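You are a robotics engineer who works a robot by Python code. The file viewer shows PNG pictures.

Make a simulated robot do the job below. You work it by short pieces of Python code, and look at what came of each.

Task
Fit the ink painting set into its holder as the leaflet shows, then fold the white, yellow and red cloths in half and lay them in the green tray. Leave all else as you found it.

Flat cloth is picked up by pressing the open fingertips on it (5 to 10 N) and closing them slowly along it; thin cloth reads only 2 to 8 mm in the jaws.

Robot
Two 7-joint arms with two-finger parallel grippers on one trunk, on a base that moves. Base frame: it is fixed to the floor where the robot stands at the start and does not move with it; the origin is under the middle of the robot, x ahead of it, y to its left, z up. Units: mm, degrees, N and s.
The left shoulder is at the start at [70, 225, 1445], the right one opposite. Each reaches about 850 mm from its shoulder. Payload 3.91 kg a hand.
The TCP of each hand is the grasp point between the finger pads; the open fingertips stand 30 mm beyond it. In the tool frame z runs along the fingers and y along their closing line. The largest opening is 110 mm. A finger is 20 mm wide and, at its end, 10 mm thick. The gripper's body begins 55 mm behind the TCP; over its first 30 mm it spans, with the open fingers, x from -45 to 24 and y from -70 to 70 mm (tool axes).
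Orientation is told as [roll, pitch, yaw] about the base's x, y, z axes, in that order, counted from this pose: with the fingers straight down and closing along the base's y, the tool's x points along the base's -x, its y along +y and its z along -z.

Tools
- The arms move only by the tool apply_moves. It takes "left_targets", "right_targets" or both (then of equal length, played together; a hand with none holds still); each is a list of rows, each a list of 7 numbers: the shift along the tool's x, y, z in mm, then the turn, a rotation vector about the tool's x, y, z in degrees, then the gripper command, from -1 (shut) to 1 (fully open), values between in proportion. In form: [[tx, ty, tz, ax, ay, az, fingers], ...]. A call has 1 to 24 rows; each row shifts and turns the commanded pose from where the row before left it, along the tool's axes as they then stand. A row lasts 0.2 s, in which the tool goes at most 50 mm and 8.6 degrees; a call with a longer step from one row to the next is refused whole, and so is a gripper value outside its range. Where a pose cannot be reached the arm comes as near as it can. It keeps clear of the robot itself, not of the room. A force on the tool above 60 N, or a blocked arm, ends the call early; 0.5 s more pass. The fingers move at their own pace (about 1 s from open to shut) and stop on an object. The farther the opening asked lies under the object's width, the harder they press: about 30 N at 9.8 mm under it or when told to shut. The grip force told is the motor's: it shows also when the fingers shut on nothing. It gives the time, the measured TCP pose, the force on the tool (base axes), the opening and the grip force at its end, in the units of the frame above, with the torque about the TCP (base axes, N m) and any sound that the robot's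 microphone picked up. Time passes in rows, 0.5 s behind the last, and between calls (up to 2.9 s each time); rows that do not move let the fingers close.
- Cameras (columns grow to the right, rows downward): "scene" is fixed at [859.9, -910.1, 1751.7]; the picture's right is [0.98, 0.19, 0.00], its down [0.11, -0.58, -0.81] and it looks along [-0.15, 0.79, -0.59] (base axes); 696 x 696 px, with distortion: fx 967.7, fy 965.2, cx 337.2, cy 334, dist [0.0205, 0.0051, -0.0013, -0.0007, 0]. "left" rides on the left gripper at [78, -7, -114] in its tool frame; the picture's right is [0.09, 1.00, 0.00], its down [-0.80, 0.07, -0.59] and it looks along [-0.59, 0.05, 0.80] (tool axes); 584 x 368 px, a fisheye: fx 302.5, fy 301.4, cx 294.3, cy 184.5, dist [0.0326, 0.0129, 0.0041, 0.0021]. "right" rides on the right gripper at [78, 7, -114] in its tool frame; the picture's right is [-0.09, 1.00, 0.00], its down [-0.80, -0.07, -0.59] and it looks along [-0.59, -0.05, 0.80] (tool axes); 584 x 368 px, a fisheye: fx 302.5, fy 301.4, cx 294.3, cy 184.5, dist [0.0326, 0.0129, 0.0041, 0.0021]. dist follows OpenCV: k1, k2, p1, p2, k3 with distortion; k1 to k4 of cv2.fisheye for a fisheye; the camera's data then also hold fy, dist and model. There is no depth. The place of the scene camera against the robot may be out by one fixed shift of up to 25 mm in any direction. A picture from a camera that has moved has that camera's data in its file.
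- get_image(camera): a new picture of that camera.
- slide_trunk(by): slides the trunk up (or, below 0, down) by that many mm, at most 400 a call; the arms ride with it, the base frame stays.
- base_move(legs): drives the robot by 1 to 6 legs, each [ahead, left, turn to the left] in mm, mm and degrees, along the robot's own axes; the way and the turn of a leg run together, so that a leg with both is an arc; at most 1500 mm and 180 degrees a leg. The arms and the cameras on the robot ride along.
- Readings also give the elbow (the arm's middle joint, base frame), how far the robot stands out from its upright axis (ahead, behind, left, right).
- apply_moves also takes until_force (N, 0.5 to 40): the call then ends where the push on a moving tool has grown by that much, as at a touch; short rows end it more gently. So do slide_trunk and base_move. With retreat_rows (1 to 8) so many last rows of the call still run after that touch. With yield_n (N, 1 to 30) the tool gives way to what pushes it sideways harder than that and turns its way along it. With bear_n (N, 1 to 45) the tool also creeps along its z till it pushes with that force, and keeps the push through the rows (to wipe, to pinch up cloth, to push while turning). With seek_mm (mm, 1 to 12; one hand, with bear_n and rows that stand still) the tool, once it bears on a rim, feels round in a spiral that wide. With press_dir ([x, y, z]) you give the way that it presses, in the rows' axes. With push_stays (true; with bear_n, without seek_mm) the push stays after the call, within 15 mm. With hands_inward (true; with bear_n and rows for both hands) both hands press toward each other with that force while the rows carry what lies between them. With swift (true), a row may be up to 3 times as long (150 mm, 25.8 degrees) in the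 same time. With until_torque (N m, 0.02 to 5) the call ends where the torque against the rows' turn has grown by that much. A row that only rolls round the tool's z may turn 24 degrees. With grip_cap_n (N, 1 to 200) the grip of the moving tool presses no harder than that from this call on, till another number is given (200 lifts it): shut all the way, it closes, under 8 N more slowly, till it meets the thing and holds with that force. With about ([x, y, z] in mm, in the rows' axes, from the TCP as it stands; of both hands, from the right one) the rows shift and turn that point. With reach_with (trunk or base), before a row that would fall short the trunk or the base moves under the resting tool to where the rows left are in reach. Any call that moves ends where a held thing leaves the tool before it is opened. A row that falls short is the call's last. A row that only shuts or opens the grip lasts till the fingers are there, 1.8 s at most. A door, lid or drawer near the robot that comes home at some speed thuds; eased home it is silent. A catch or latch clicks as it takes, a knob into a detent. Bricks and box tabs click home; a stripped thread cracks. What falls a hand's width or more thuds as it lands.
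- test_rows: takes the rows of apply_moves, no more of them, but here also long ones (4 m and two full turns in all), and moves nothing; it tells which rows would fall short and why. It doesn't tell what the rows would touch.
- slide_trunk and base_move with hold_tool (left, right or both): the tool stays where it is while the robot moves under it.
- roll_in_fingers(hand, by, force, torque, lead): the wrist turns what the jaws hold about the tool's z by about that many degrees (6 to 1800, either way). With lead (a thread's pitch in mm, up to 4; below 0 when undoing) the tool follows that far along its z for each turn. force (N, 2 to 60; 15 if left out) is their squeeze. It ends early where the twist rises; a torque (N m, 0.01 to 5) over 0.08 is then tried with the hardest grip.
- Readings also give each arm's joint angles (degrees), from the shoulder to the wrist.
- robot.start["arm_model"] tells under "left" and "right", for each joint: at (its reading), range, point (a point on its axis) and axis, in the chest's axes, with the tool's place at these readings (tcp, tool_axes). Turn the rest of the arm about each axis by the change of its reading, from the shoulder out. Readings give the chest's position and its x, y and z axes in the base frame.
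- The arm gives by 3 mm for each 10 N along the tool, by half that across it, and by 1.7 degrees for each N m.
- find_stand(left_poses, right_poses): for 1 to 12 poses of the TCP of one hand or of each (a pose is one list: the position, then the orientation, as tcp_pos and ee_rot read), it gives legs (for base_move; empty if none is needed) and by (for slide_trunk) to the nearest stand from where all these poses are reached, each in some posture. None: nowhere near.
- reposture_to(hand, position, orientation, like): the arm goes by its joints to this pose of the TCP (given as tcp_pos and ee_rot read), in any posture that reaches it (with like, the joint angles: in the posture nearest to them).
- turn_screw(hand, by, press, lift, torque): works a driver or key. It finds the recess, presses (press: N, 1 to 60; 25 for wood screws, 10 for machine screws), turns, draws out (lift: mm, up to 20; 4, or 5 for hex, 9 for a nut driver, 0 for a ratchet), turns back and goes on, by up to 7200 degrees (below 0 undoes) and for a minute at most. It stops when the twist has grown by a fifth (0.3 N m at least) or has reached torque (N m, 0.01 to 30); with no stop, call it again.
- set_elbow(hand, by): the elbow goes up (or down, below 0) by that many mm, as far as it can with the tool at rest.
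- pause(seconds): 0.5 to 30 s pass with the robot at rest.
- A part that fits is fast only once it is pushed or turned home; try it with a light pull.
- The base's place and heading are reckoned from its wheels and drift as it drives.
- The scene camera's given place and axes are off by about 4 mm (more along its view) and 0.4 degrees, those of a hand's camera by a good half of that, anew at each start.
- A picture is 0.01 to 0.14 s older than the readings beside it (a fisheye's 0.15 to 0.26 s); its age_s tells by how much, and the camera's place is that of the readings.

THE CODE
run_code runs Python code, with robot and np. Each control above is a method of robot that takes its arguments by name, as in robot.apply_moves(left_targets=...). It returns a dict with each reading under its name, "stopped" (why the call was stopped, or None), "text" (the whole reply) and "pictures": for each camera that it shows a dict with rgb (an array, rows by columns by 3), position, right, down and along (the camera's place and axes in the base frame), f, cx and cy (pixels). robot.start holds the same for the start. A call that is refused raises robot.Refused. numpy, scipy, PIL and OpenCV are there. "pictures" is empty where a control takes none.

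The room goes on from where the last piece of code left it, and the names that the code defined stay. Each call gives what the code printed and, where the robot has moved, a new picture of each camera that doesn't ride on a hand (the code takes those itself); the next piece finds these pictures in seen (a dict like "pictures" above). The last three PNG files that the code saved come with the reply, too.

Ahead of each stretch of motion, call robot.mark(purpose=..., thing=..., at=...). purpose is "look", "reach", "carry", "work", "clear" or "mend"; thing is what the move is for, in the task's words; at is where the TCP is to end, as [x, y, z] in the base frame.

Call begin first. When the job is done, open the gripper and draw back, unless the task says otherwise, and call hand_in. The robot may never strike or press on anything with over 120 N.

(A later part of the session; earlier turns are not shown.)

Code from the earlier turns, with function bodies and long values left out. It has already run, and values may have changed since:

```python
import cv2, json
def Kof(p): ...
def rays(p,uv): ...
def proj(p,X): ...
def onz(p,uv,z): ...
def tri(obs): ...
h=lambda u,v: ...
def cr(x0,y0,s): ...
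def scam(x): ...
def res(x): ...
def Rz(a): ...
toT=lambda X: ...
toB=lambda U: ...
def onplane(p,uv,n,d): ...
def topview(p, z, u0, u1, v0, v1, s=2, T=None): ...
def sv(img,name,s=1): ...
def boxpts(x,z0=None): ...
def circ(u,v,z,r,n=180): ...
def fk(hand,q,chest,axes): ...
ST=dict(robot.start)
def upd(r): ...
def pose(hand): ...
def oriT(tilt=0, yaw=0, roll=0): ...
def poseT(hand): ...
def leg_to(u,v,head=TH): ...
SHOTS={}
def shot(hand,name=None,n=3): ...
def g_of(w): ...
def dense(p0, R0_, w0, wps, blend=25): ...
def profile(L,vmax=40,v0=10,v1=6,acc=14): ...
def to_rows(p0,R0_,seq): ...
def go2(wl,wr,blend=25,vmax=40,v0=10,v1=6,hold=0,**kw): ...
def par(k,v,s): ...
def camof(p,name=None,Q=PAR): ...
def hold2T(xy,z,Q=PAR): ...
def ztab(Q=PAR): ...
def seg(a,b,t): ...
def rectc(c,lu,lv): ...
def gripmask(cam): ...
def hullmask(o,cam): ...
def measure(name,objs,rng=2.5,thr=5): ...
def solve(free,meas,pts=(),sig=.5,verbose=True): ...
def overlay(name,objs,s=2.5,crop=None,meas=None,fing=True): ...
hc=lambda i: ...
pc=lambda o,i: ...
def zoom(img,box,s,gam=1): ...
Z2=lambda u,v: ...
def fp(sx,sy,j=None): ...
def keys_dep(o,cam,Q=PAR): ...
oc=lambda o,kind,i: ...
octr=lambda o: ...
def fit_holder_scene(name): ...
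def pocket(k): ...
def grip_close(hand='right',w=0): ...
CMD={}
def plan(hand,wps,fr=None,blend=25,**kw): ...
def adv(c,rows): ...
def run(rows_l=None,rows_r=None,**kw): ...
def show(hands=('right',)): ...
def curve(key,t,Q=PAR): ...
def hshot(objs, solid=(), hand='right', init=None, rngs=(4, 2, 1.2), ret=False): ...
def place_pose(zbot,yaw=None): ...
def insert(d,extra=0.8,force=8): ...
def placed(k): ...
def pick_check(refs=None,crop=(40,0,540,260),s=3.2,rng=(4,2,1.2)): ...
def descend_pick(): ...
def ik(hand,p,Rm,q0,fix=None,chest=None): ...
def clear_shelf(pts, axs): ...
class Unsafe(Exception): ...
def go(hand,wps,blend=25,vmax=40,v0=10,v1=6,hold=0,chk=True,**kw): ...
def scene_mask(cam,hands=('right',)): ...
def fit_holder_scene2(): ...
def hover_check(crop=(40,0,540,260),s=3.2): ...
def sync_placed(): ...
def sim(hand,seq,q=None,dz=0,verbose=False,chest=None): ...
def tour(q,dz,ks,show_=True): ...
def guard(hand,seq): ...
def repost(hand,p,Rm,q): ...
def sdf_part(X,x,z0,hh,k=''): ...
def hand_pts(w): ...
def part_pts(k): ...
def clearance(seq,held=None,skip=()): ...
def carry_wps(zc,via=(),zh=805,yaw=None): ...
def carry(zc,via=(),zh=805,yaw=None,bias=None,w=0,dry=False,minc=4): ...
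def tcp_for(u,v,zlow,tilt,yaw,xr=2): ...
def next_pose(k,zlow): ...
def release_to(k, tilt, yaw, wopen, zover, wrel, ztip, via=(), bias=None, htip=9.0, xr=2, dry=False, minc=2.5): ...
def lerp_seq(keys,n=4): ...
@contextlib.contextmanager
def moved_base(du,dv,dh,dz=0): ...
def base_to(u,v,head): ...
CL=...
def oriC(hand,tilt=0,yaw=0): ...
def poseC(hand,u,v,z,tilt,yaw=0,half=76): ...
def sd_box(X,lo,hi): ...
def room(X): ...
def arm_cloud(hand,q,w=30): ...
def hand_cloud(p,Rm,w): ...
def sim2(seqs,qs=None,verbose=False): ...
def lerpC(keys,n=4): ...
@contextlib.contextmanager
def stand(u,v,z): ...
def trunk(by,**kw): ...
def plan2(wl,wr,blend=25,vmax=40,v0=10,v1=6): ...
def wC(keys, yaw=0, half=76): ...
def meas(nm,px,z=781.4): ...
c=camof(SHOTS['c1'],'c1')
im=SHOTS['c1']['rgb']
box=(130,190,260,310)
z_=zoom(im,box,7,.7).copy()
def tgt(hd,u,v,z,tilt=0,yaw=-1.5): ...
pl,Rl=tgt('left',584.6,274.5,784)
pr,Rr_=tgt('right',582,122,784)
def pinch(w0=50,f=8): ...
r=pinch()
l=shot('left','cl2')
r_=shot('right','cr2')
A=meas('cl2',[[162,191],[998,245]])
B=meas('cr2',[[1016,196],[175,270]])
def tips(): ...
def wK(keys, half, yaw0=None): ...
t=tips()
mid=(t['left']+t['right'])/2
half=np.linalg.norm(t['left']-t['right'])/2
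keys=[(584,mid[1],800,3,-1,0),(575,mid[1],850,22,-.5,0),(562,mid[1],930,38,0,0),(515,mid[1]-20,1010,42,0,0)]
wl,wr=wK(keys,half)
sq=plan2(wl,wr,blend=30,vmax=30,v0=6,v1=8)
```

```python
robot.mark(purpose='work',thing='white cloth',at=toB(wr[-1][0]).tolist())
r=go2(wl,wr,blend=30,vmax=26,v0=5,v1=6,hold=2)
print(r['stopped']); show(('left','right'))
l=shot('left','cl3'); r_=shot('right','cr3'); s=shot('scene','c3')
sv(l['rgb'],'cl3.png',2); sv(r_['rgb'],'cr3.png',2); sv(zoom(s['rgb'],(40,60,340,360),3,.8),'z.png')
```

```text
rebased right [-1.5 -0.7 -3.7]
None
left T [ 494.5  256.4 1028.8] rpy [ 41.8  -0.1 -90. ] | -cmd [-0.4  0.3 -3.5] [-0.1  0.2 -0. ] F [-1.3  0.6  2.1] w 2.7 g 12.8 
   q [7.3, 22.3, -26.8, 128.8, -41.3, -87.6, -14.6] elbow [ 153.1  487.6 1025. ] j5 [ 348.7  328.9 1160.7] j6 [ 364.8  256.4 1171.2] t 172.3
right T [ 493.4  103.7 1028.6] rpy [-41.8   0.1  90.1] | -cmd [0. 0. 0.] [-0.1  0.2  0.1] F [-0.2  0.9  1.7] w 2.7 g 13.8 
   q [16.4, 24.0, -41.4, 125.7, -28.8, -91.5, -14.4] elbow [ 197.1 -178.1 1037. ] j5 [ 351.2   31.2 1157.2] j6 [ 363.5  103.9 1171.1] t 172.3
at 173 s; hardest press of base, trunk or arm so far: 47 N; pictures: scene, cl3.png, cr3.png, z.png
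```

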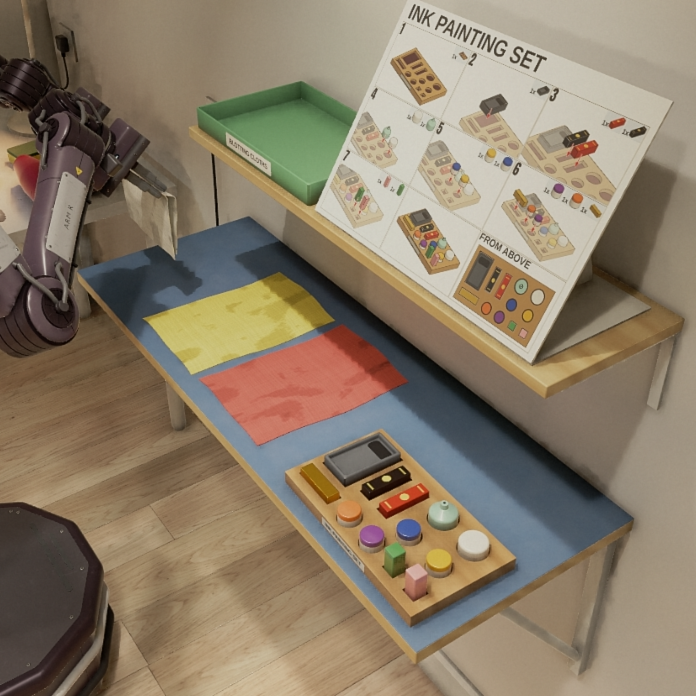

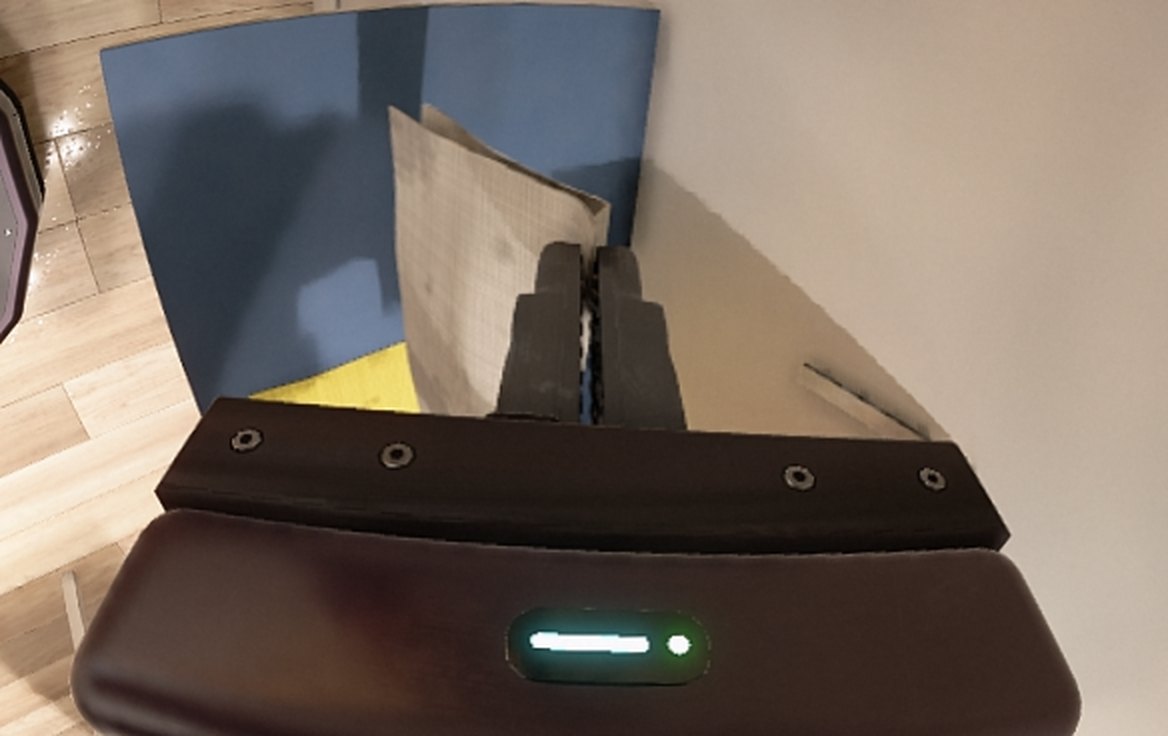

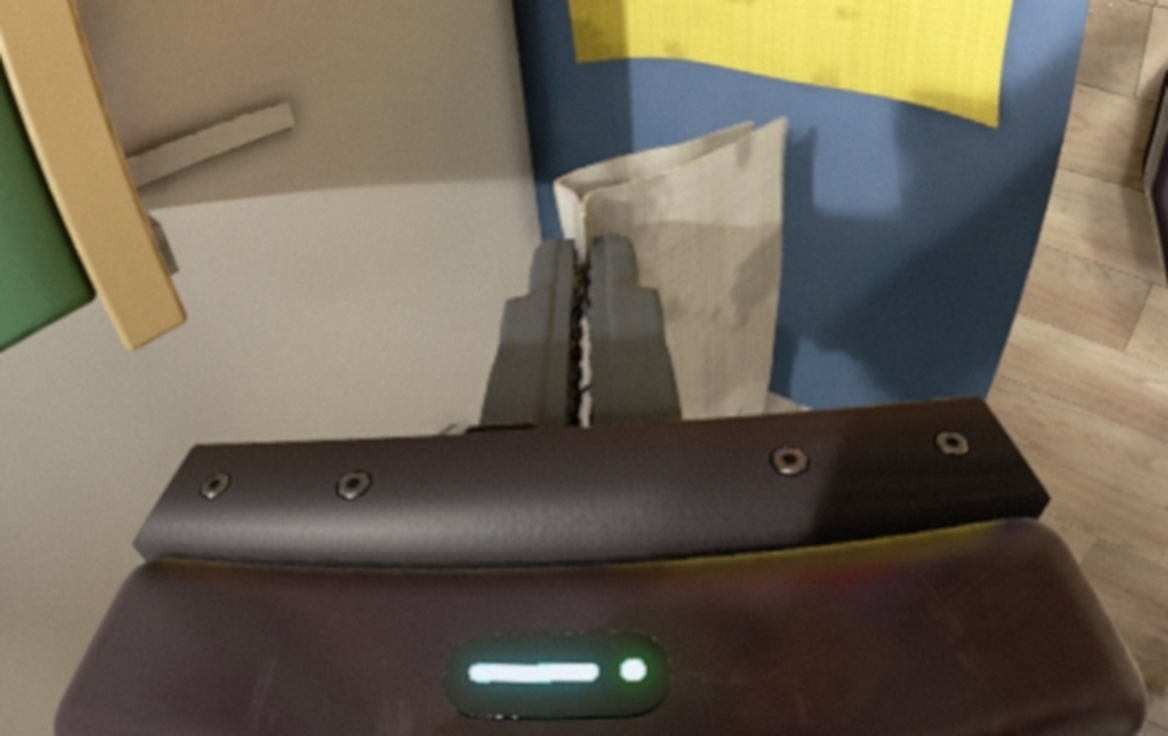

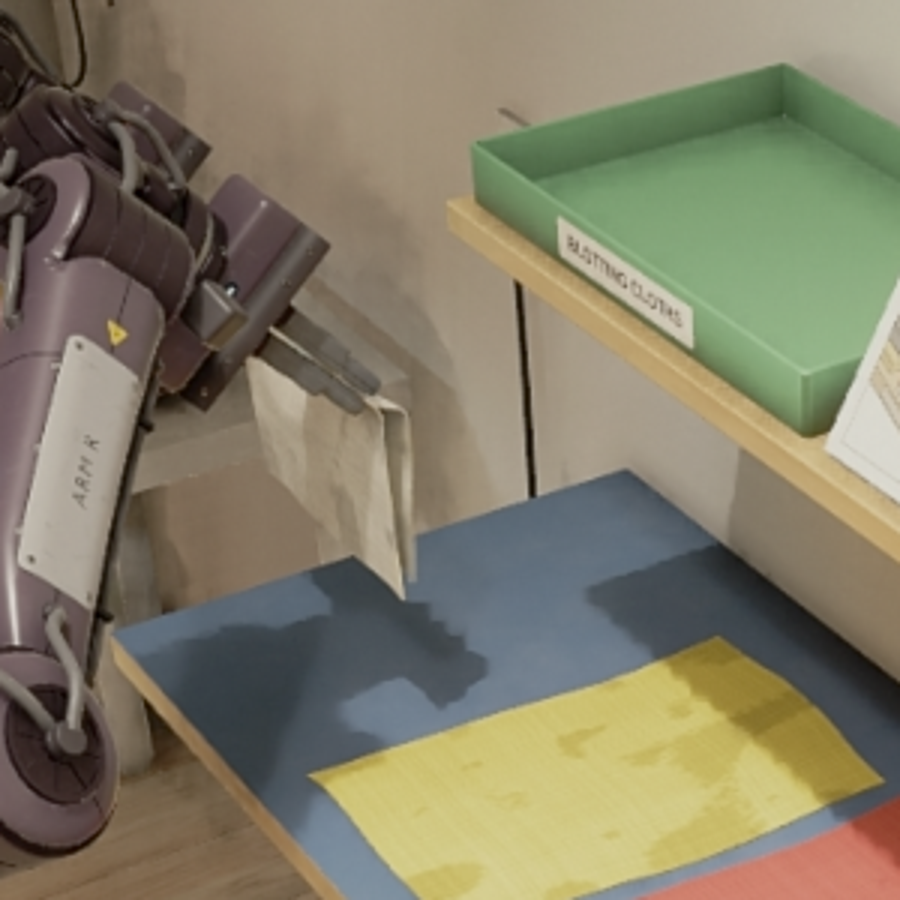

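```python
for hd in CMD: CMD[hd]=(poseT(hd)[0],CMD[hd][1])
cs=camof(SHOTS['c3'],'c3'); cr_=camof(SHOTS['cr3'],'cr3')
def sp(x,y,box=(40,60),s=3): return [box[0]+(x+.5)/s-.5,box[1]+(y+.5)/s-.5]
def tri2(c1,p1,c2,p2):
    d1=rays(c1,np.array([p1],float))[0]; d2=rays(c2,np.array([p2],float))[0]; a=c1['position']; b=c2['position']
    t=np.linalg.lstsq(np.stack([d1,-d2],1),b-a,rcond=None)[0]; X=a+t[0]*d1; Y=b+t[1]*d2
    return toT((X+Y)/2),np.linalg.norm(X-Y)
tp=tips()['right']; print('tip',tp)
for a,b in (((404,599),(786,117)),((416,581),(752,122)),((407,410),(556,181)),((383,412),(590,194))):
    X,e=tri2(cs,sp(*a),cr_,np.array(b)/2-.25); print(X,round(e,1),X-tp)
```

```text
tip [ 513.5  103.7 1006.3]
[519.1  90.9 875.1] 1.1 [   5.6  -12.7 -131.2]
[529.6  93.3 883. ] 2.9 [  16.1  -10.4 -123.3]
[532.2  86.9 993.8] 0.2 [ 18.6 -16.8 -12.5]
[518.   87.6 996.1] 0.5 [  4.5 -16.1 -10.2]
at 173 s; hardest press of base, trunk or arm so far: 47 N; pictures: none, as the robot has not moved
```

```python
t=tips(); half=np.linalg.norm(t['left']-t['right'])/2; mid=(t['left']+t['right'])/2; print(mid,half)
def laykeys(v,dz=0,ue=630):
    return [(520,v,1283,50,0,0),(640,v,1293,50,0,0),(736,v,1280,48,0,0),(743,v,1243+dz,45,0,0),(716,v,1222+dz,43,0,0),(664,v,1166+dz,34,0,0),(ue,v,1123+dz,25,0,0)]
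def seqK(keys,half,n=4):
    out={'left':[],'right':[]}
    for a,b in zip(keys[:-1],keys[1:]):
        for t_ in np.linspace(0,1,n+1)[1:]:
            k=np.array(a,float)+(np.array(b,float)-np.array(a))*t_
            for hd in out: out[hd].append((*poseC(hd,k[0],k[1],k[2],k[3],k[4],half),k[5]))
    return out
for bv,v in ((-35,-60),(-45,-65)):
    with stand(30.6,bv,1445):
        k0=(mid[0],mid[1]+bv-158.2,mid[2]+144,42,0,0)
        qs,worst,Qs=sim2(seqK([k0]+laykeys(v),half)); print(qs)
```

```text
[ 514.   180.  1006.4] 76.37496317511388
    left {'j1': (9, 47), 'j2': (-3, 18), 'j3': (-29, -16), 'j4': (81, 131), 'j5': (-42, -35), 'j6': (-106, -78), 'j7': (-30, -16)}
    right {'j1': (12, 41), 'j2': (-1, 21), 'j3': (-35, -12), 'j4': (86, 137), 'j5': (-30, -25), 'j6': (-101, -80), 'j7': (-47, -19)}
    body 278 err 0 {'shelf': (10, 'r', 27), 'trayF': (17, 'r', 27), 'wall': (33, 'r', 15), 'trayL': (46, 'l', 27), 'leaflet': (49, 'r', 15)}
{'left': array([ 27.3,  -3.9, -16.6,  89.9, -42.9, -94.5, -30.3]), 'right': array([ 22.7,  -1.8, -12.2,  95.6, -30.2, -94.4, -47.8])}
    left {'j1': (9, 47), 'j2': (-3, 17), 'j3': (-28, -15), 'j4': (82, 132), 'j5': (-42, -35), 'j6': (-105, -79), 'j7': (-31, -17)}
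    right {'j1': (13, 41), 'j2': (-1, 21), 'j3': (-36, -12), 'j4': (86, 137), 'j5': (-30, -25), 'j6': (-101, -80), 'j7': (-46, -19)}
    body 277 err 0 {'shelf': (10, 'r', 27), 'trayF': (17, 'r', 27), 'wall': (33, 'r', 15), 'leaflet': (46, 'r', 15), 'trayL': (51, 'l', 27)}
{'left': array([ 26.9,  -3.8, -15.9,  90.4, -42.8, -94.5, -31.2]), 'right': array([ 23. ,  -1.8, -12.9,  95.2, -30.4, -94.4, -46.9])}
at 173 s; hardest press of base, trunk or arm so far: 47 N; pictures: none, as the robot has not moved
```

```python
print([ (j['range']) for j in robot.start['arm_model']['right']['joints']] if 'joints' in robot.start['arm_model']['right'] else robot.start['arm_model']['right'])
def laykeys(v,dz=0,ue=630):
    return [(525,v,1283,58,0,0),(640,v,1293,58,0,0),(736,v,1280,52,0,0),(743,v,1243+dz,46,0,0),(716,v,1222+dz,44,0,0),(664,v,1166+dz,34,0,0),(ue,v,1123+dz,25,0,0)]
with stand(30.6,-40,1445):
    k0=(mid[0],mid[1]-40-158.2,mid[2]+144,42,0,0)
    qs,worst,Qs=sim2(seqK([k0]+laykeys(-65),half),verbose=True)
```

```text
{'at': [-2.51, -0.04, -14.33, 101.53, -4.04, -98.88, 18.56], 'range': [[-66.0, 170.0], [-23.0, 147.0], [-147.0, 147.0], [2.0, 144.0], [-84.0, 84.0], [-115.0, 115.0], [-172.0, 172.0]], 'point': [[66.8, -155.1, 0.3], [66.8, -225.1, 0.3], [63.0, -225.1, -89.6], [73.7, -219.9, -300.2], [349.4, -149.9, -274.3], [419.7, -126.6, -262.2], [420.0, -126.5, -317.2]], 'axis': [[0.0, -1.0, -0.0001], [-0.9991, 0.0, 0.0417], [-0.0417, 0.0009, -0.9991], [0.2473, -0.9689, -0.0111], [0.1527, 0.0503, -0.987], [0.3141, -0.9494, 0.0002], [0.0061, 0.0018, -1.0]], 'slides': [False, False, False, False, False, False, False], 'tcp': [420.8, -126.3, -452.2], 'tool_axes': [[-1.0, 0.0044, -0.0061], [0.0044, 1.0, 0.0019], [0.0061, 0.0018, -1.0]]}
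0 [ 11.8  22.8 -30.1 130.4 -40.8 -90.3 -12. ] [ 17.   25.3 -39.1 129.  -29.2 -91.6 -15.4]
1 [ 16.2  22.1 -32.8 132.  -40.8 -93.3 -10.4] [ 17.3  26.3 -36.4 132.9 -29.4 -92.2 -16.8]
2 [ 20.8  20.7 -35.3 133.  -41.  -96.4  -9.1] [ 17.5  26.8 -33.2 136.2 -29.5 -92.5 -18.9]
3 [ 25.7  18.9 -37.5 133.4 -41.4 -99.3  -8. ] [ 17.7  26.6 -29.6 139.1 -29.4 -92.5 -21.7]
4 [ 28.4  18.  -36.  128.6 -41.5 -96.2  -9.1] [ 20.2  24.2 -28.2 134.1 -29.3 -90.4 -24.2]
5 [ 31.5  17.4 -35.1 123.5 -41.7 -93.1  -9.7] [ 23.2  22.2 -27.3 128.9 -29.5 -88.2 -25.9]
6 [ 35.1  17.2 -35.  118.1 -41.7 -89.9  -9.9] [ 26.6  20.8 -26.9 123.4 -29.6 -85.9 -27. ]
7 [ 39.1  17.2 -35.6 112.5 -41.3 -86.5  -9.8] [ 30.2  19.7 -27.  117.7 -29.5 -83.5 -27.8]
8 [ 41.4  15.6 -34.7 106.9 -41.4 -84.3 -11.2] [ 32.7  17.1 -25.8 112.  -30.2 -82.3 -29.6]
9 [ 44.   14.1 -34.3 100.9 -41.3 -82.  -12.5] [ 35.5  14.9 -25.  106.1 -30.6 -80.9 -31.1]
10 [ 47.   12.7 -34.1  94.6 -41.  -79.6 -13.9] [ 38.7  13.1 -24.5  99.8 -30.8 -79.4 -32.5]
11 [ 50.3  11.3 -34.3  87.8 -40.5 -77.  -15.3] [ 42.1  11.5 -24.3  93.1 -30.8 -77.7 -33.7]
12 [ 50.   10.5 -33.6  86.2 -41.  -76.9 -15.7] [ 42.   10.6 -23.7  91.6 -31.3 -77.9 -34.1]
13 [ 49.9   9.7 -32.9  84.6 -41.5 -76.9 -16.1] [ 42.    9.8 -23.1  90.  -31.8 -78.1 -34.5]
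14 [ 49.8   8.9 -32.3  82.8 -42.  -76.8 -16.5] [ 42.    9.1 -22.6  88.4 -32.2 -78.2 -34.9]
15 [ 49.7   8.2 -31.7  81.1 -42.4 -76.6 -16.9] [ 42.1   8.3 -22.   86.7 -32.6 -78.3 -35.3]
16 [ 48.4   8.1 -31.2  82.3 -43.  -77.4 -16.6] [ 40.8   8.3 -21.7  88.  -33.  -78.9 -35.1]
17 [ 47.1   8.1 -30.8  83.6 -43.6 -78.2 -16.3] [ 39.6   8.3 -21.4  89.3 -33.3 -79.6 -35. ]
18 [ 45.9   8.  -30.3  84.8 -44.1 -79.  -16. ] [ 38.3   8.2 -21.   90.5 -33.7 -80.2 -34.8]
19 [ 44.6   7.9 -29.9  86.  -44.7 -79.7 -15.8] [ 37.    8.2 -20.8  91.7 -34.  -80.8 -34.7]
20 [ 41.9   6.3 -27.4  86.9 -46.8 -82.  -16. ] [ 34.7   6.7 -18.9  92.7 -35.4 -83.  -35.2]
21 [ 39.3   4.5 -25.   87.7 -48.6 -84.3 -16.5] [ 32.4   5.1 -17.2  93.7 -36.6 -85.  -35.8]
22 [ 36.8   2.8 -22.8  88.4 -50.2 -86.5 -17.1] [ 30.3   3.6 -15.7  94.5 -37.7 -87.  -36.4]
23 [ 34.3   1.  -20.8  89.1 -51.5 -88.6 -17.8] [ 28.1   2.2 -14.3  95.2 -38.5 -88.9 -37.1]
24 [ 32.8  -0.6 -18.9  88.9 -52.4 -90.3 -18.6] [ 26.9   0.8 -13.   95.1 -39.1 -90.5 -37.9]
25 [ 31.3  -2.2 -17.3  88.6 -53.1 -91.9 -19.5] [ 25.7  -0.5 -11.8  95.  -39.6 -92.  -38.7]
26 [ 30.   -3.7 -15.7  88.3 -53.7 -93.5 -20.4] [ 24.6  -1.7 -10.7  94.7 -39.9 -93.4 -39.4]
27 [ 28.7  -5.1 -14.2  87.9 -54.2 -94.9 -21.3] [ 23.6  -2.9  -9.7  94.4 -40.2 -94.7 -40.2]
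    left {'j1': (11, 50), 'j2': (-5, 22), 'j3': (-37, -14), 'j4': (81, 133), 'j5': (-54, -40), 'j6': (-99, -76), 'j7': (-21, -7)}
    right {'j1': (17, 42), 'j2': (-2, 26), 'j3': (-39, -9), 'j4': (86, 139), 'j5': (-40, -29), 'j6': (-94, -77), 'j7': (-40, -15)}
    body 276 err 0 {'shelf': (10, 'r', 27), 'trayF': (17, 'r', 27), 'wall': (33, 'l', 15), 'leaflet': (47, 'r', 15), 'trayL': (51, 'l', 27)}
at 173 s; hardest press of base, trunk or arm so far: 47 N; pictures: none, as the robot has not moved
```

```python
robot.mark(purpose='carry',thing='white cloth',at=toB([615,-141,1150]).tolist())
trunk(143)
base_to(22,-42,0)
for hd in CMD: CMD[hd]=(poseT(hd)[0],CMD[hd][1])
l=shot('left','cl4'); r_=shot('right','cr4'); s=shot('scene','c4')
sv(l['rgb'],'cl4.png',2); sv(r_['rgb'],'cr4.png',2); sv(zoom(s['rgb'],(120,0,420,300),3,.8),'z.png')
```

```text
chest z 1444.5 []
[-8.620254258642206, -200.492523574887, 0.0] []
base [ 24.4 -44.6   0. ] 0.19999999999999574
left T [ 485.6   52.9 1171.9] rpy [ 41.9   0.  -89.5] | -cmd [-2.4 -2.  -0.5] [-0.   0.1  0.3] F [-1.   0.3  1.7] w 2.7 g 12.7 
   q [7.9, 23.6, -28.2, 128.9, -39.5, -87.7, -14.3] elbow [ 147.6  291.1 1171. ] j5 [ 339.1  124.3 1303.8] j6 [ 355.5   51.8 1314. ] t 177.2
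right T [ 485.1  -99.5 1171.9] rpy [-42.   -0.1  89.7] | -cmd [-2.2 -1.6 -0.3] [ 0.1 -0.  -0.5] F [-0.4 -1.2  2.8] w 2.7 g 13.2 
   q [16.9, 24.6, -42.1, 125.7, -28.3, -91.5, -13.6] elbow [ 190.7 -382.4 1183. ] j5 [ 342.9 -172.2 1300.3] j6 [ 355.   -99.4 1313.8] t 177.2
at 177 s; hardest press of base, trunk or arm so far: 47 N; pictures: scene, cl4.png, cr4.png, z.png
```

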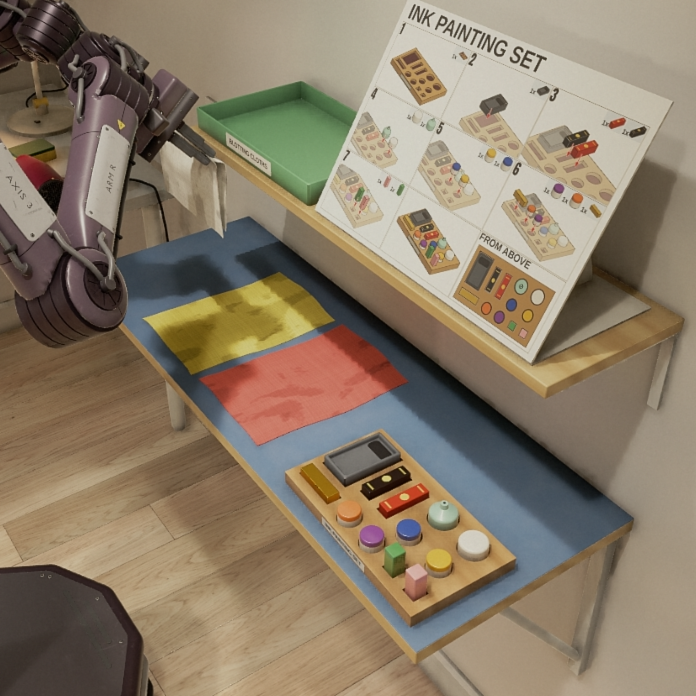

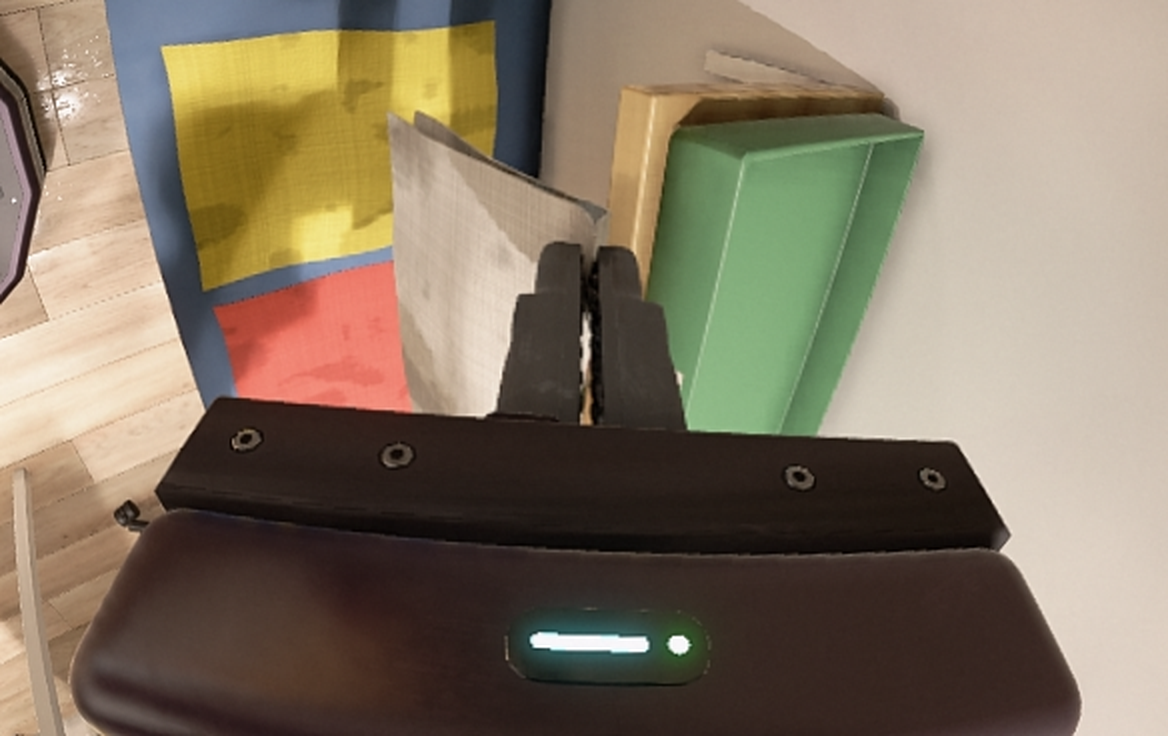

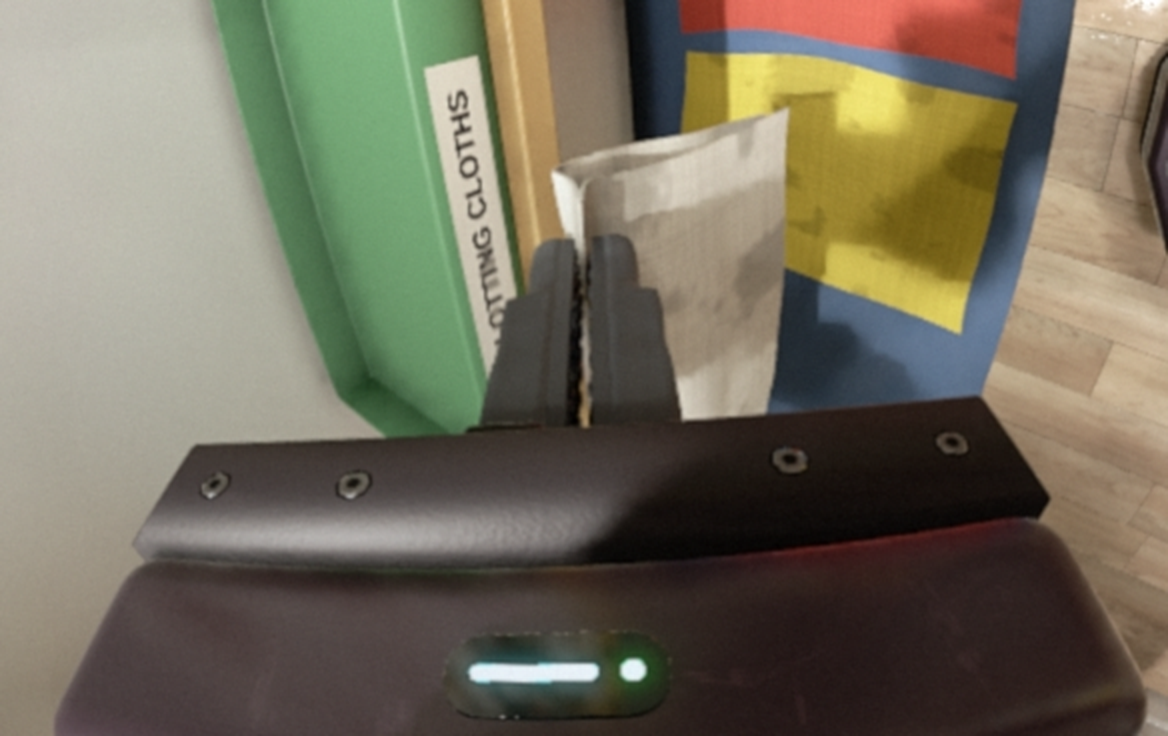

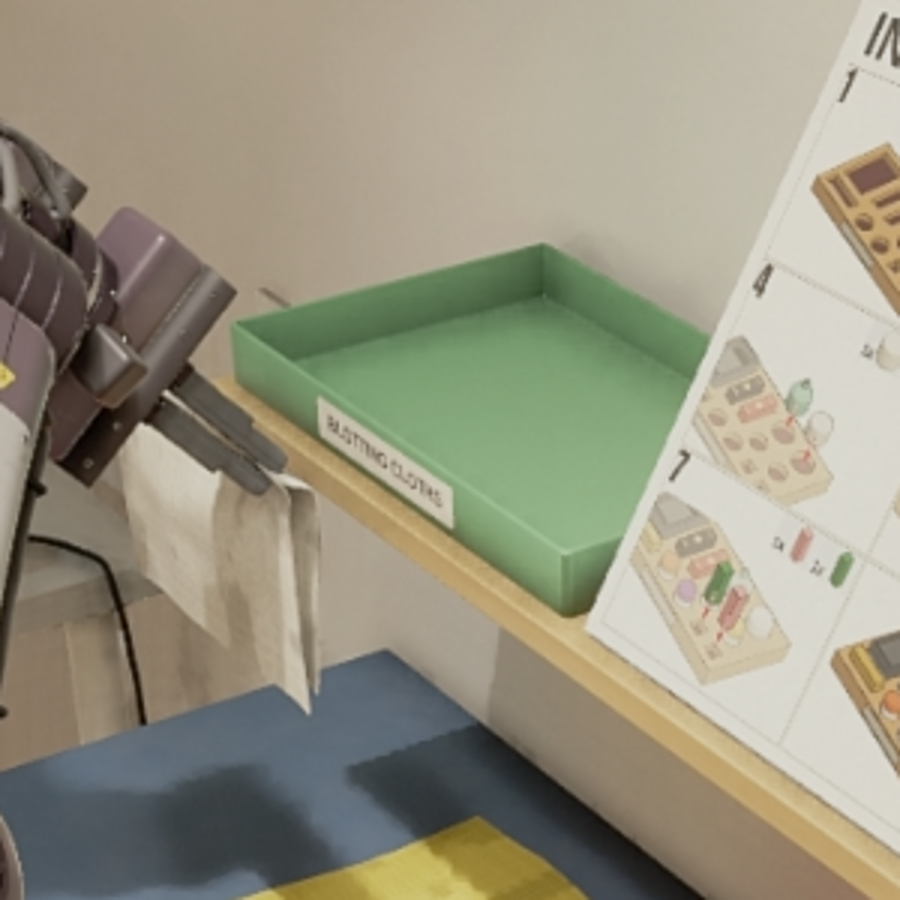

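```python
cs=camof(SHOTS['c4'],'c4'); cl_=camof(SHOTS['cl4'],'cl4'); cr_=camof(SHOTS['cr4'],'cr4')
S=lambda x,y:sp(x,y,(120,0)); H=lambda x,y:np.array([x,y])/2-.25
for nm,obs in (('rim far-left L+S',[(cl_,H(923,131)),(cs,S(544,243))]),('rim far-left L+R',[(cl_,H(923,131)),(cr_,H(338,397))]),('rim far-left R+S',[(cr_,H(338,397)),(cs,S(544,243))]),
   ('floor far-left L+S',[(cl_,H(873,146)),(cs,S(545,296))]),('floor far-left L+R',[(cl_,H(873,146)),(cr_,H(368,374))]),('floor far-left R+S',[(cr_,H(368,374)),(cs,S(545,296))]),
   ('rim near-left',[(cl_,H(744,155)),(cs,S(233,322))]),('label top right',[(cr_,H(424,67)),(cs,S(453,487))])):
    X,e=tri([(c,np.array([p],float)) for c,p in obs]); print(nm,toT(X),e)
print('yellow by left',meas('cl4',[[162,45],[496,20],[203,291]])); print('yellow by right',meas('cr4',[[962,334],[1017,102],[686,52]])); print(CL['yellow'])
print('scene rim',toT(onz(cs,np.array([S(544,243),S(233,322),S(564,553)]),1141)))
box=(190,130,260,260); z_=zoom(SHOTS['c4']['rgb'],box,7,.7).copy()
for hd in ('right',):
    tp,tR=pose(hd); w=ST[hd+'_gripper_width']
    P=np.array([[x,s_*(w/2+d),30] for s_ in (-1,1) for x in (-10,10) for d in (0,10)])
    for p in proj(cs,tp+P@tR.T): cv2.circle(z_,(int((p[0]+.5-box[0])*7),int((p[1]+.5-box[1])*7)),2,(0,255,255),-1)
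sv(z_,'z.png')
```

```text
rim far-left L+S [ 776.8   77.1 1142.3] [1.8 1.8]
rim far-left L+R [ 777.5   77.5 1144.1] [0.2 0.2]
rim far-left R+S [ 774.4   74.5 1143.6] [1.8 1.8]
floor far-left L+S [ 765.6   59.7 1119. ] [1. 1.]
floor far-left L+R [ 758.3   61.3 1122.7] [0. 0.]
floor far-left R+S [ 770.4   68.4 1116.3] [2.2 2.2]
rim near-left [ 582.2   75.2 1142.2] [1.2 1.2]
label top right [ 580.1 -148.9 1135.9] [0.4 0.4]
yellow by left [[450.4  91.8 781.4]
 [727.9  87.6 781.4]
 [446.4 -99.4 781.4]]
yellow by right [[ 444.7   95.2  781.4]
 [ 442.5  -96.6  781.4]
 [ 719.7 -100.4  781.4]]
[[ 446.3   90.1  781.4]
 [ 441.7 -100.9  781.4]
 [ 716.  -106.9  781.4]
 [ 721.    84.4  781.4]]
scene rim [[ 775.8   75.9 1141. ]
 [ 581.8   75.5 1141. ]
 [ 580.1 -245.3 1141. ]]
at 177 s; hardest press of base, trunk or arm so far: 47 N; pictures: z.png
```

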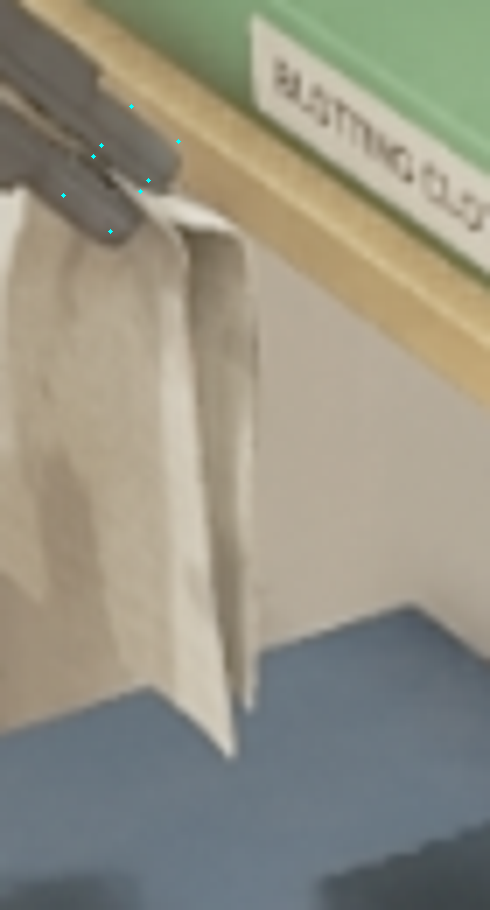

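```python
sv(zoom(SHOTS['c4']['rgb'],(280,70,330,115),16,.7),'z.png')
for z in (1109,1111,1113,1116,1119):
    print(z,toT(onz(cs,np.array([S(545,296)]),z)),(proj(cl_,toB([773.5,72.5,z]))+.25)*2,(proj(cr_,toB([773.5,72.5,z]))+.25)*2,(proj(cs,toB([773.5,72.5,z]))+.5-[280,70])*16)
sv(zoom(SHOTS['cl4']['rgb'],(400,40,480,110),10,.8),'z2.png')
t=tips(); half=np.linalg.norm(t['left']-t['right'])/2; mid=(t['left']+t['right'])/2; print(mid,half,t)
def inkeys(v,dz=0): return [(535,v+8,1285,56,0,0),(612,v,1292,56,0,0),(690,v,1266+dz,50,0,0),(754,v,1254+dz,46,0,0)]
def laykeys(v,dz=0,ue=626): return [(745,v,1238+dz,46,0,0),(720,v,1219+dz,44,0,0),(663,v,1162+dz,35,0,0),(ue,v,1124+dz,28,0,0)]
wl,wr=wK(inkeys(-68),half); sq=plan2(wl,wr,blend=35,vmax=28,v0=6,v1=5); print(len(sq['left'])); qs,worst,Qs=sim2(sq)
print(np.array([ (a[0]+a[1]@[0,0,30]) for a in sq['right']]))
qs,worst,Qs=sim2(seqK([inkeys(-68)[-1]]+laykeys(-68),half),qs)
```

```text
1109 [[ 777.1   78.5 1109. ]] [[867.1 120.5]] [[377.6 369.9]] [[351.2 487.1]]
1111 [[ 774.5   74.3 1111. ]] [[870.  121.5]] [[375.4 371.2]] [[350.7 469. ]]
1113 [[ 771.9   70.1 1113. ]] [[872.9 122.5]] [[373.2 372.5]] [[350.1 450.8]]
1116 [[ 767.9   63.9 1116. ]] [[877.2 124.1]] [[369.9 374.5]] [[349.4 423.5]]
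1119 [[ 764.    57.6 1119. ]] [[881.6 125.6]] [[366.6 376.5]] [[348.6 396.1]]
[ 505.4  -23.2 1149.6] 76.20323155877318 {'right': array([ 505.2,  -99.4, 1149.6]), 'left': array([ 505.7,   53. , 1149.6])}
16
    left {'j1': (8, 51), 'j2': (6, 23), 'j3': (-32, -28), 'j4': (77, 131), 'j5': (-39, -37), 'j6': (-95, -76), 'j7': (-24, -14)}
    right {'j1': (16, 45), 'j2': (6, 24), 'j3': (-41, -21), 'j4': (82, 133), 'j5': (-30, -28), 'j6': (-94, -78), 'j7': (-38, -14)}
    body 356 err 0 {'wall': (22, 'l', 15), 'leaflet': (42, 'r', 15), 'arms': (58, '', 0), 'trayF': (67, 'l', 0), 'trayL': (68, 'l', 0)}
[[ 506.5 -101.  1155.3]
 [ 510.8 -106.1 1174.2]
 [ 516.7 -113.4 1200.8]
 [ 522.5 -120.6 1227.4]
 [ 528.4 -127.8 1253.9]
 [ 539.5 -133.9 1275. ]
 [ 558.3 -138.4 1286.1]
 [ 584.1 -141.3 1289.3]
 [ 610.6 -143.2 1288.9]
 [ 636.2 -144.1 1283.7]
 [ 661.5 -144.2 1275.5]
 [ 686.9 -144.2 1267.9]
 [ 712.7 -144.2 1261.8]
 [ 735.6 -144.2 1257.4]
 [ 749.3 -144.2 1254.9]
 [ 754.  -144.2 1254. ]]
    left {'j1': (27, 51), 'j2': (-1, 7), 'j3': (-31, -18), 'j4': (77, 90), 'j5': (-46, -36), 'j6': (-91, -75), 'j7': (-24, -22)}
    right {'j1': (22, 44), 'j2': (0, 8), 'j3': (-23, -13), 'j4': (83, 96), 'j5': (-35, -28), 'j6': (-91, -77), 'j7': (-40, -37)}
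    body 290 err 0 {'shelf': (10, 'l', 15), 'trayF': (12, 'r', 15), 'wall': (24, 'l', 0), 'leaflet': (42, 'r', 3), 'trayL': (54, 'l', 15)}
at 177 s; hardest press of base, trunk or arm so far: 47 N; pictures: z.png, z2.png
```

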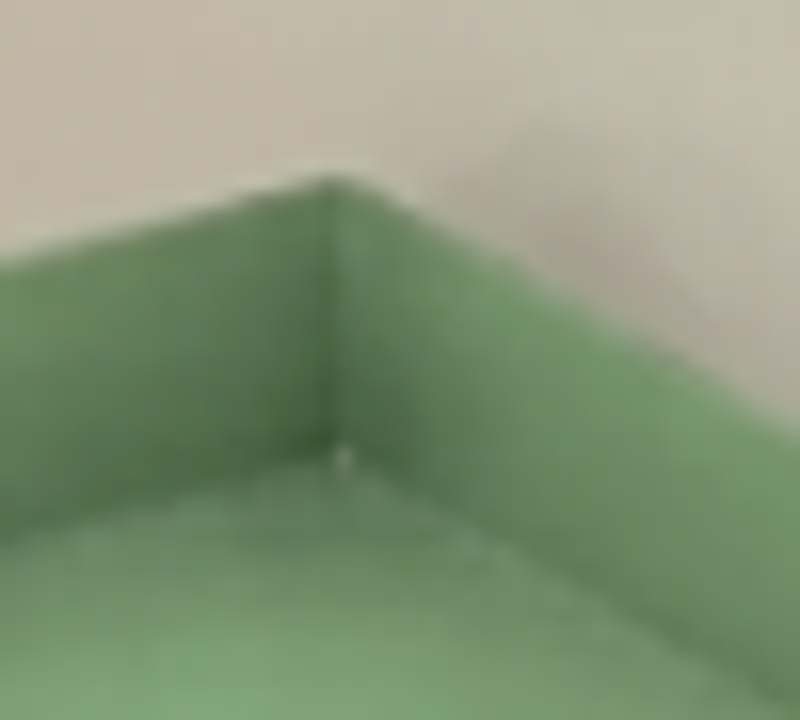

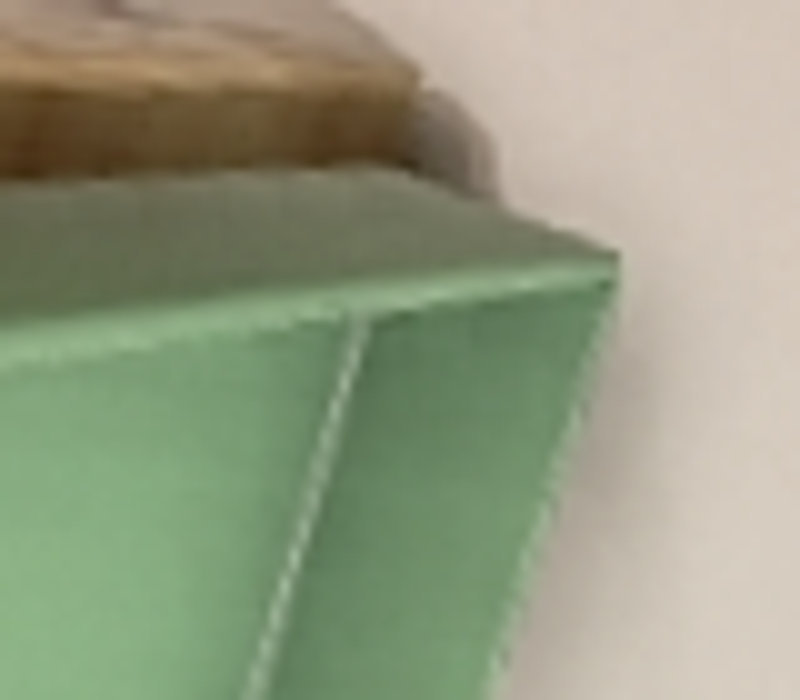

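```python
robot.mark(purpose='carry',thing='white cloth',at=toB(wK(laykeys(-68,2),half)[1][-1][0]).tolist())
r=go2(wl,wr,blend=35,vmax=26,v0=6,v1=4,hold=2)
print(r['stopped']); show(('left','right'))
l=shot('left','cl5'); r_=shot('right','cr5'); s=shot('scene','c5')
sv(l['rgb'],'cl5.png',2); sv(r_['rgb'],'cr5.png',2); sv(zoom(s['rgb'],(150,0,420,240),4,.8),'z.png')
```

```text
None
left T [ 733.5    9.4 1275.7] rpy [ 46.2   0.  -89.8] | -cmd [1.1 1.2 0.9] [ 0.  -0.2  0.2] F [-2.5 -3.6  2. ] w 2.7 g 12.8 
   q [50.5, 5.8, -29.7, 79.0, -34.7, -77.4, -26.6] elbow [ 334.5  201.6 1268. ] j5 [ 558.5   74.4 1395.6] j6 [ 593.3    9.1 1408. ] t 181.1
right T [ 732.4 -144.8 1275.7] rpy [-46.2  -0.2  89.6] | -cmd [ 0.  -0.6  0.9] [ 0.2 -0.2 -0.4] F [0.3 4.2 1.7] w 2.7 g 13.7 
   q [44.5, 7.1, -21.3, 84.6, -29.8, -78.8, -38.4] elbow [ 317.  -298.7 1245. ] j5 [ 549.4 -201.6 1385.3] j6 [ 591.8 -144.2 1408.6] t 181.1
at 181 s; hardest press of base, trunk or arm so far: 47 N; pictures: scene, cl5.png, cr5.png, z.png
```

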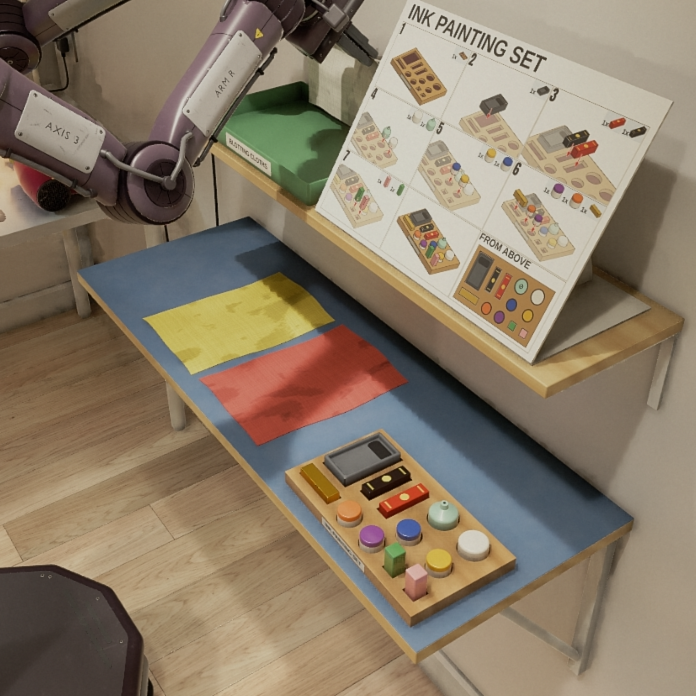

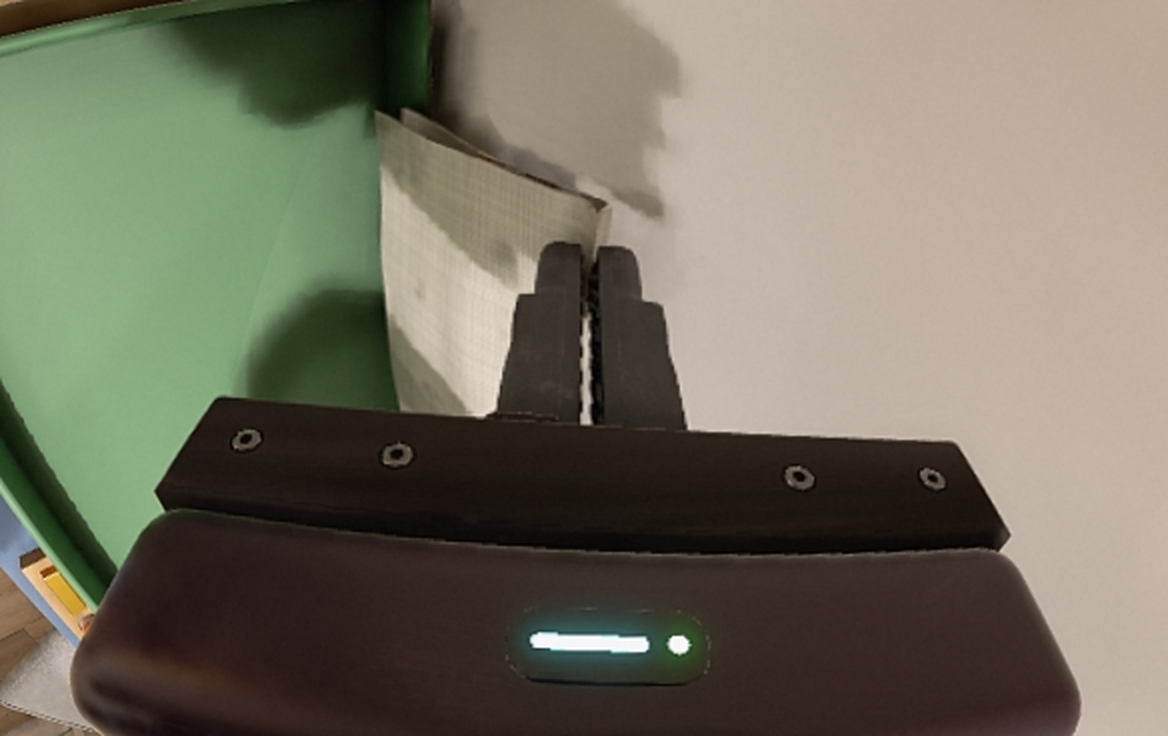

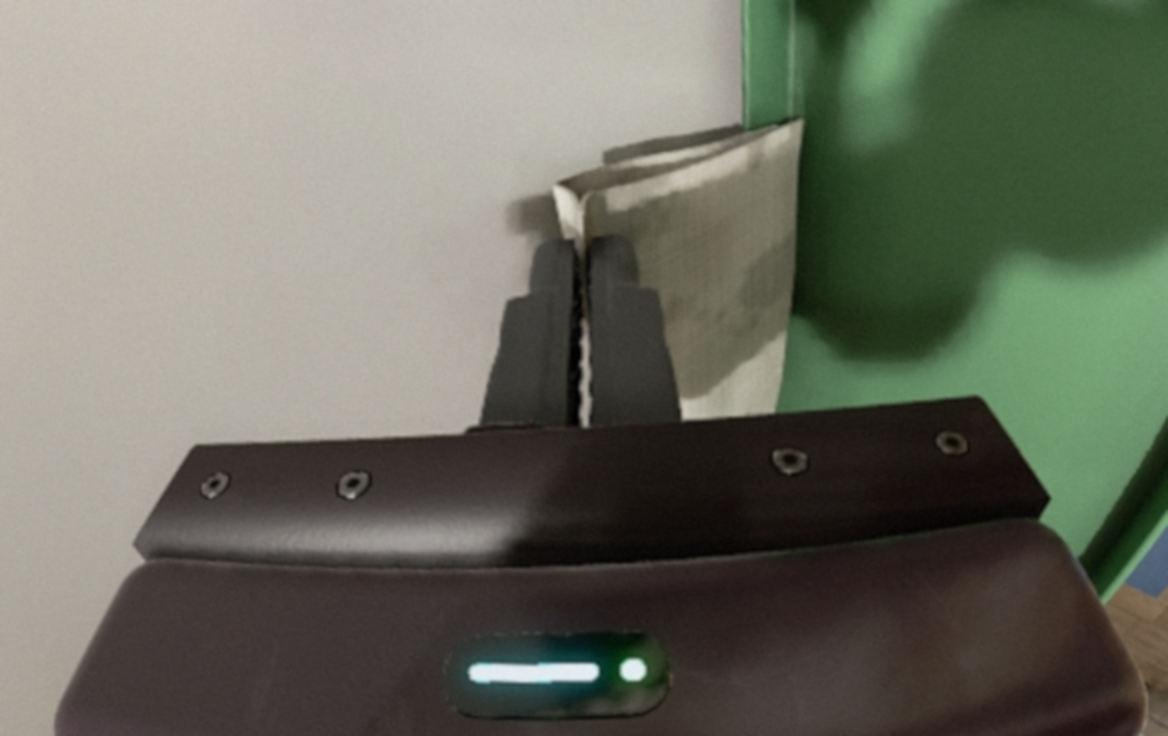

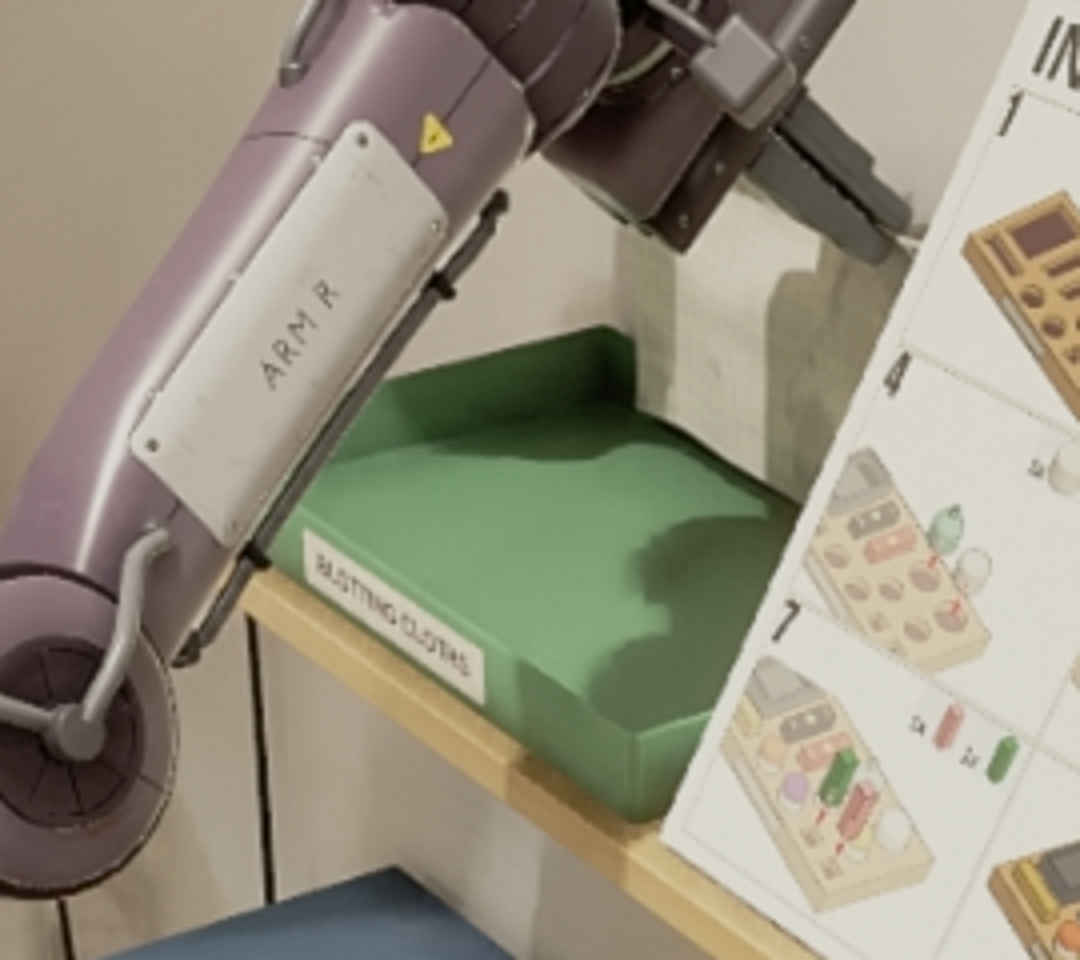

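```python
wl,wr=wK(laykeys(-68,2),half-1.5); sq=plan2(wl,wr,blend=15,vmax=16,v0=6,v1=4); print(len(sq['left'])); qs,worst,Qs=sim2(sq)
r=go2(wl,wr,blend=15,vmax=16,v0=6,v1=4,hold=2)
print(r['stopped']); show(('left','right'))
l=shot('left','cl6'); r_=shot('right','cr6'); s=shot('scene','c6')
sv(l['rgb'],'cl6.png',2); sv(r_['rgb'],'cr6.png',2); sv(zoom(s['rgb'],(150,0,420,240),4,.8),'z.png')
```

```text
13
    left {'j1': (27, 50), 'j2': (-1, 6), 'j3': (-31, -19), 'j4': (78, 91), 'j5': (-42, -34), 'j6': (-91, -76), 'j7': (-27, -24)}
    right {'j1': (22, 44), 'j2': (0, 8), 'j3': (-22, -13), 'j4': (84, 97), 'j5': (-36, -29), 'j6': (-92, -78), 'j7': (-40, -37)}
    body 288 err 0 {'shelf': (12, 'l', 12), 'trayF': (12, 'l', 12), 'wall': (25, 'l', 0), 'leaflet': (42, 'r', 0), 'trayL': (55, 'l', 9)}
None
left T [ 612.1    8.4 1152.7] rpy [ 27.8  -0.2 -89.8] | -cmd [0.2 1.7 0.2] [-0.2  0.2  0.2] F [-0.9 -0.8  2.2] w 2.7 g 12.9 
   q [26.8, -1.6, -18.9, 92.5, -43.1, -92.5, -28.2] elbow [ 243.9  166.  1186. ] j5 [ 490.5   74.4 1302.4] j6 [ 520.5    8.5 1322. ] t 185.0
right T [ 611.3 -142.5 1152.6] rpy [-28.1   0.   89.7] | -cmd [-0.6  0.2  0.1] [-0.  -0.1 -0.3] F [ 0.8 -0.4  2.8] w 2.7 g 13.0 
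   q [22.2, 0.4, -13.4, 98.0, -36.1, -92.4, -40.0] elbow [ 226.4 -266.4 1174. ] j5 [ 477.6 -199.4 1296.1] j6 [ 518.7 -142.1 1321.7] t 185.0
at 185 s; hardest press of base, trunk or arm so far: 47 N; pictures: scene, cl6.png, cr6.png, z.png
```

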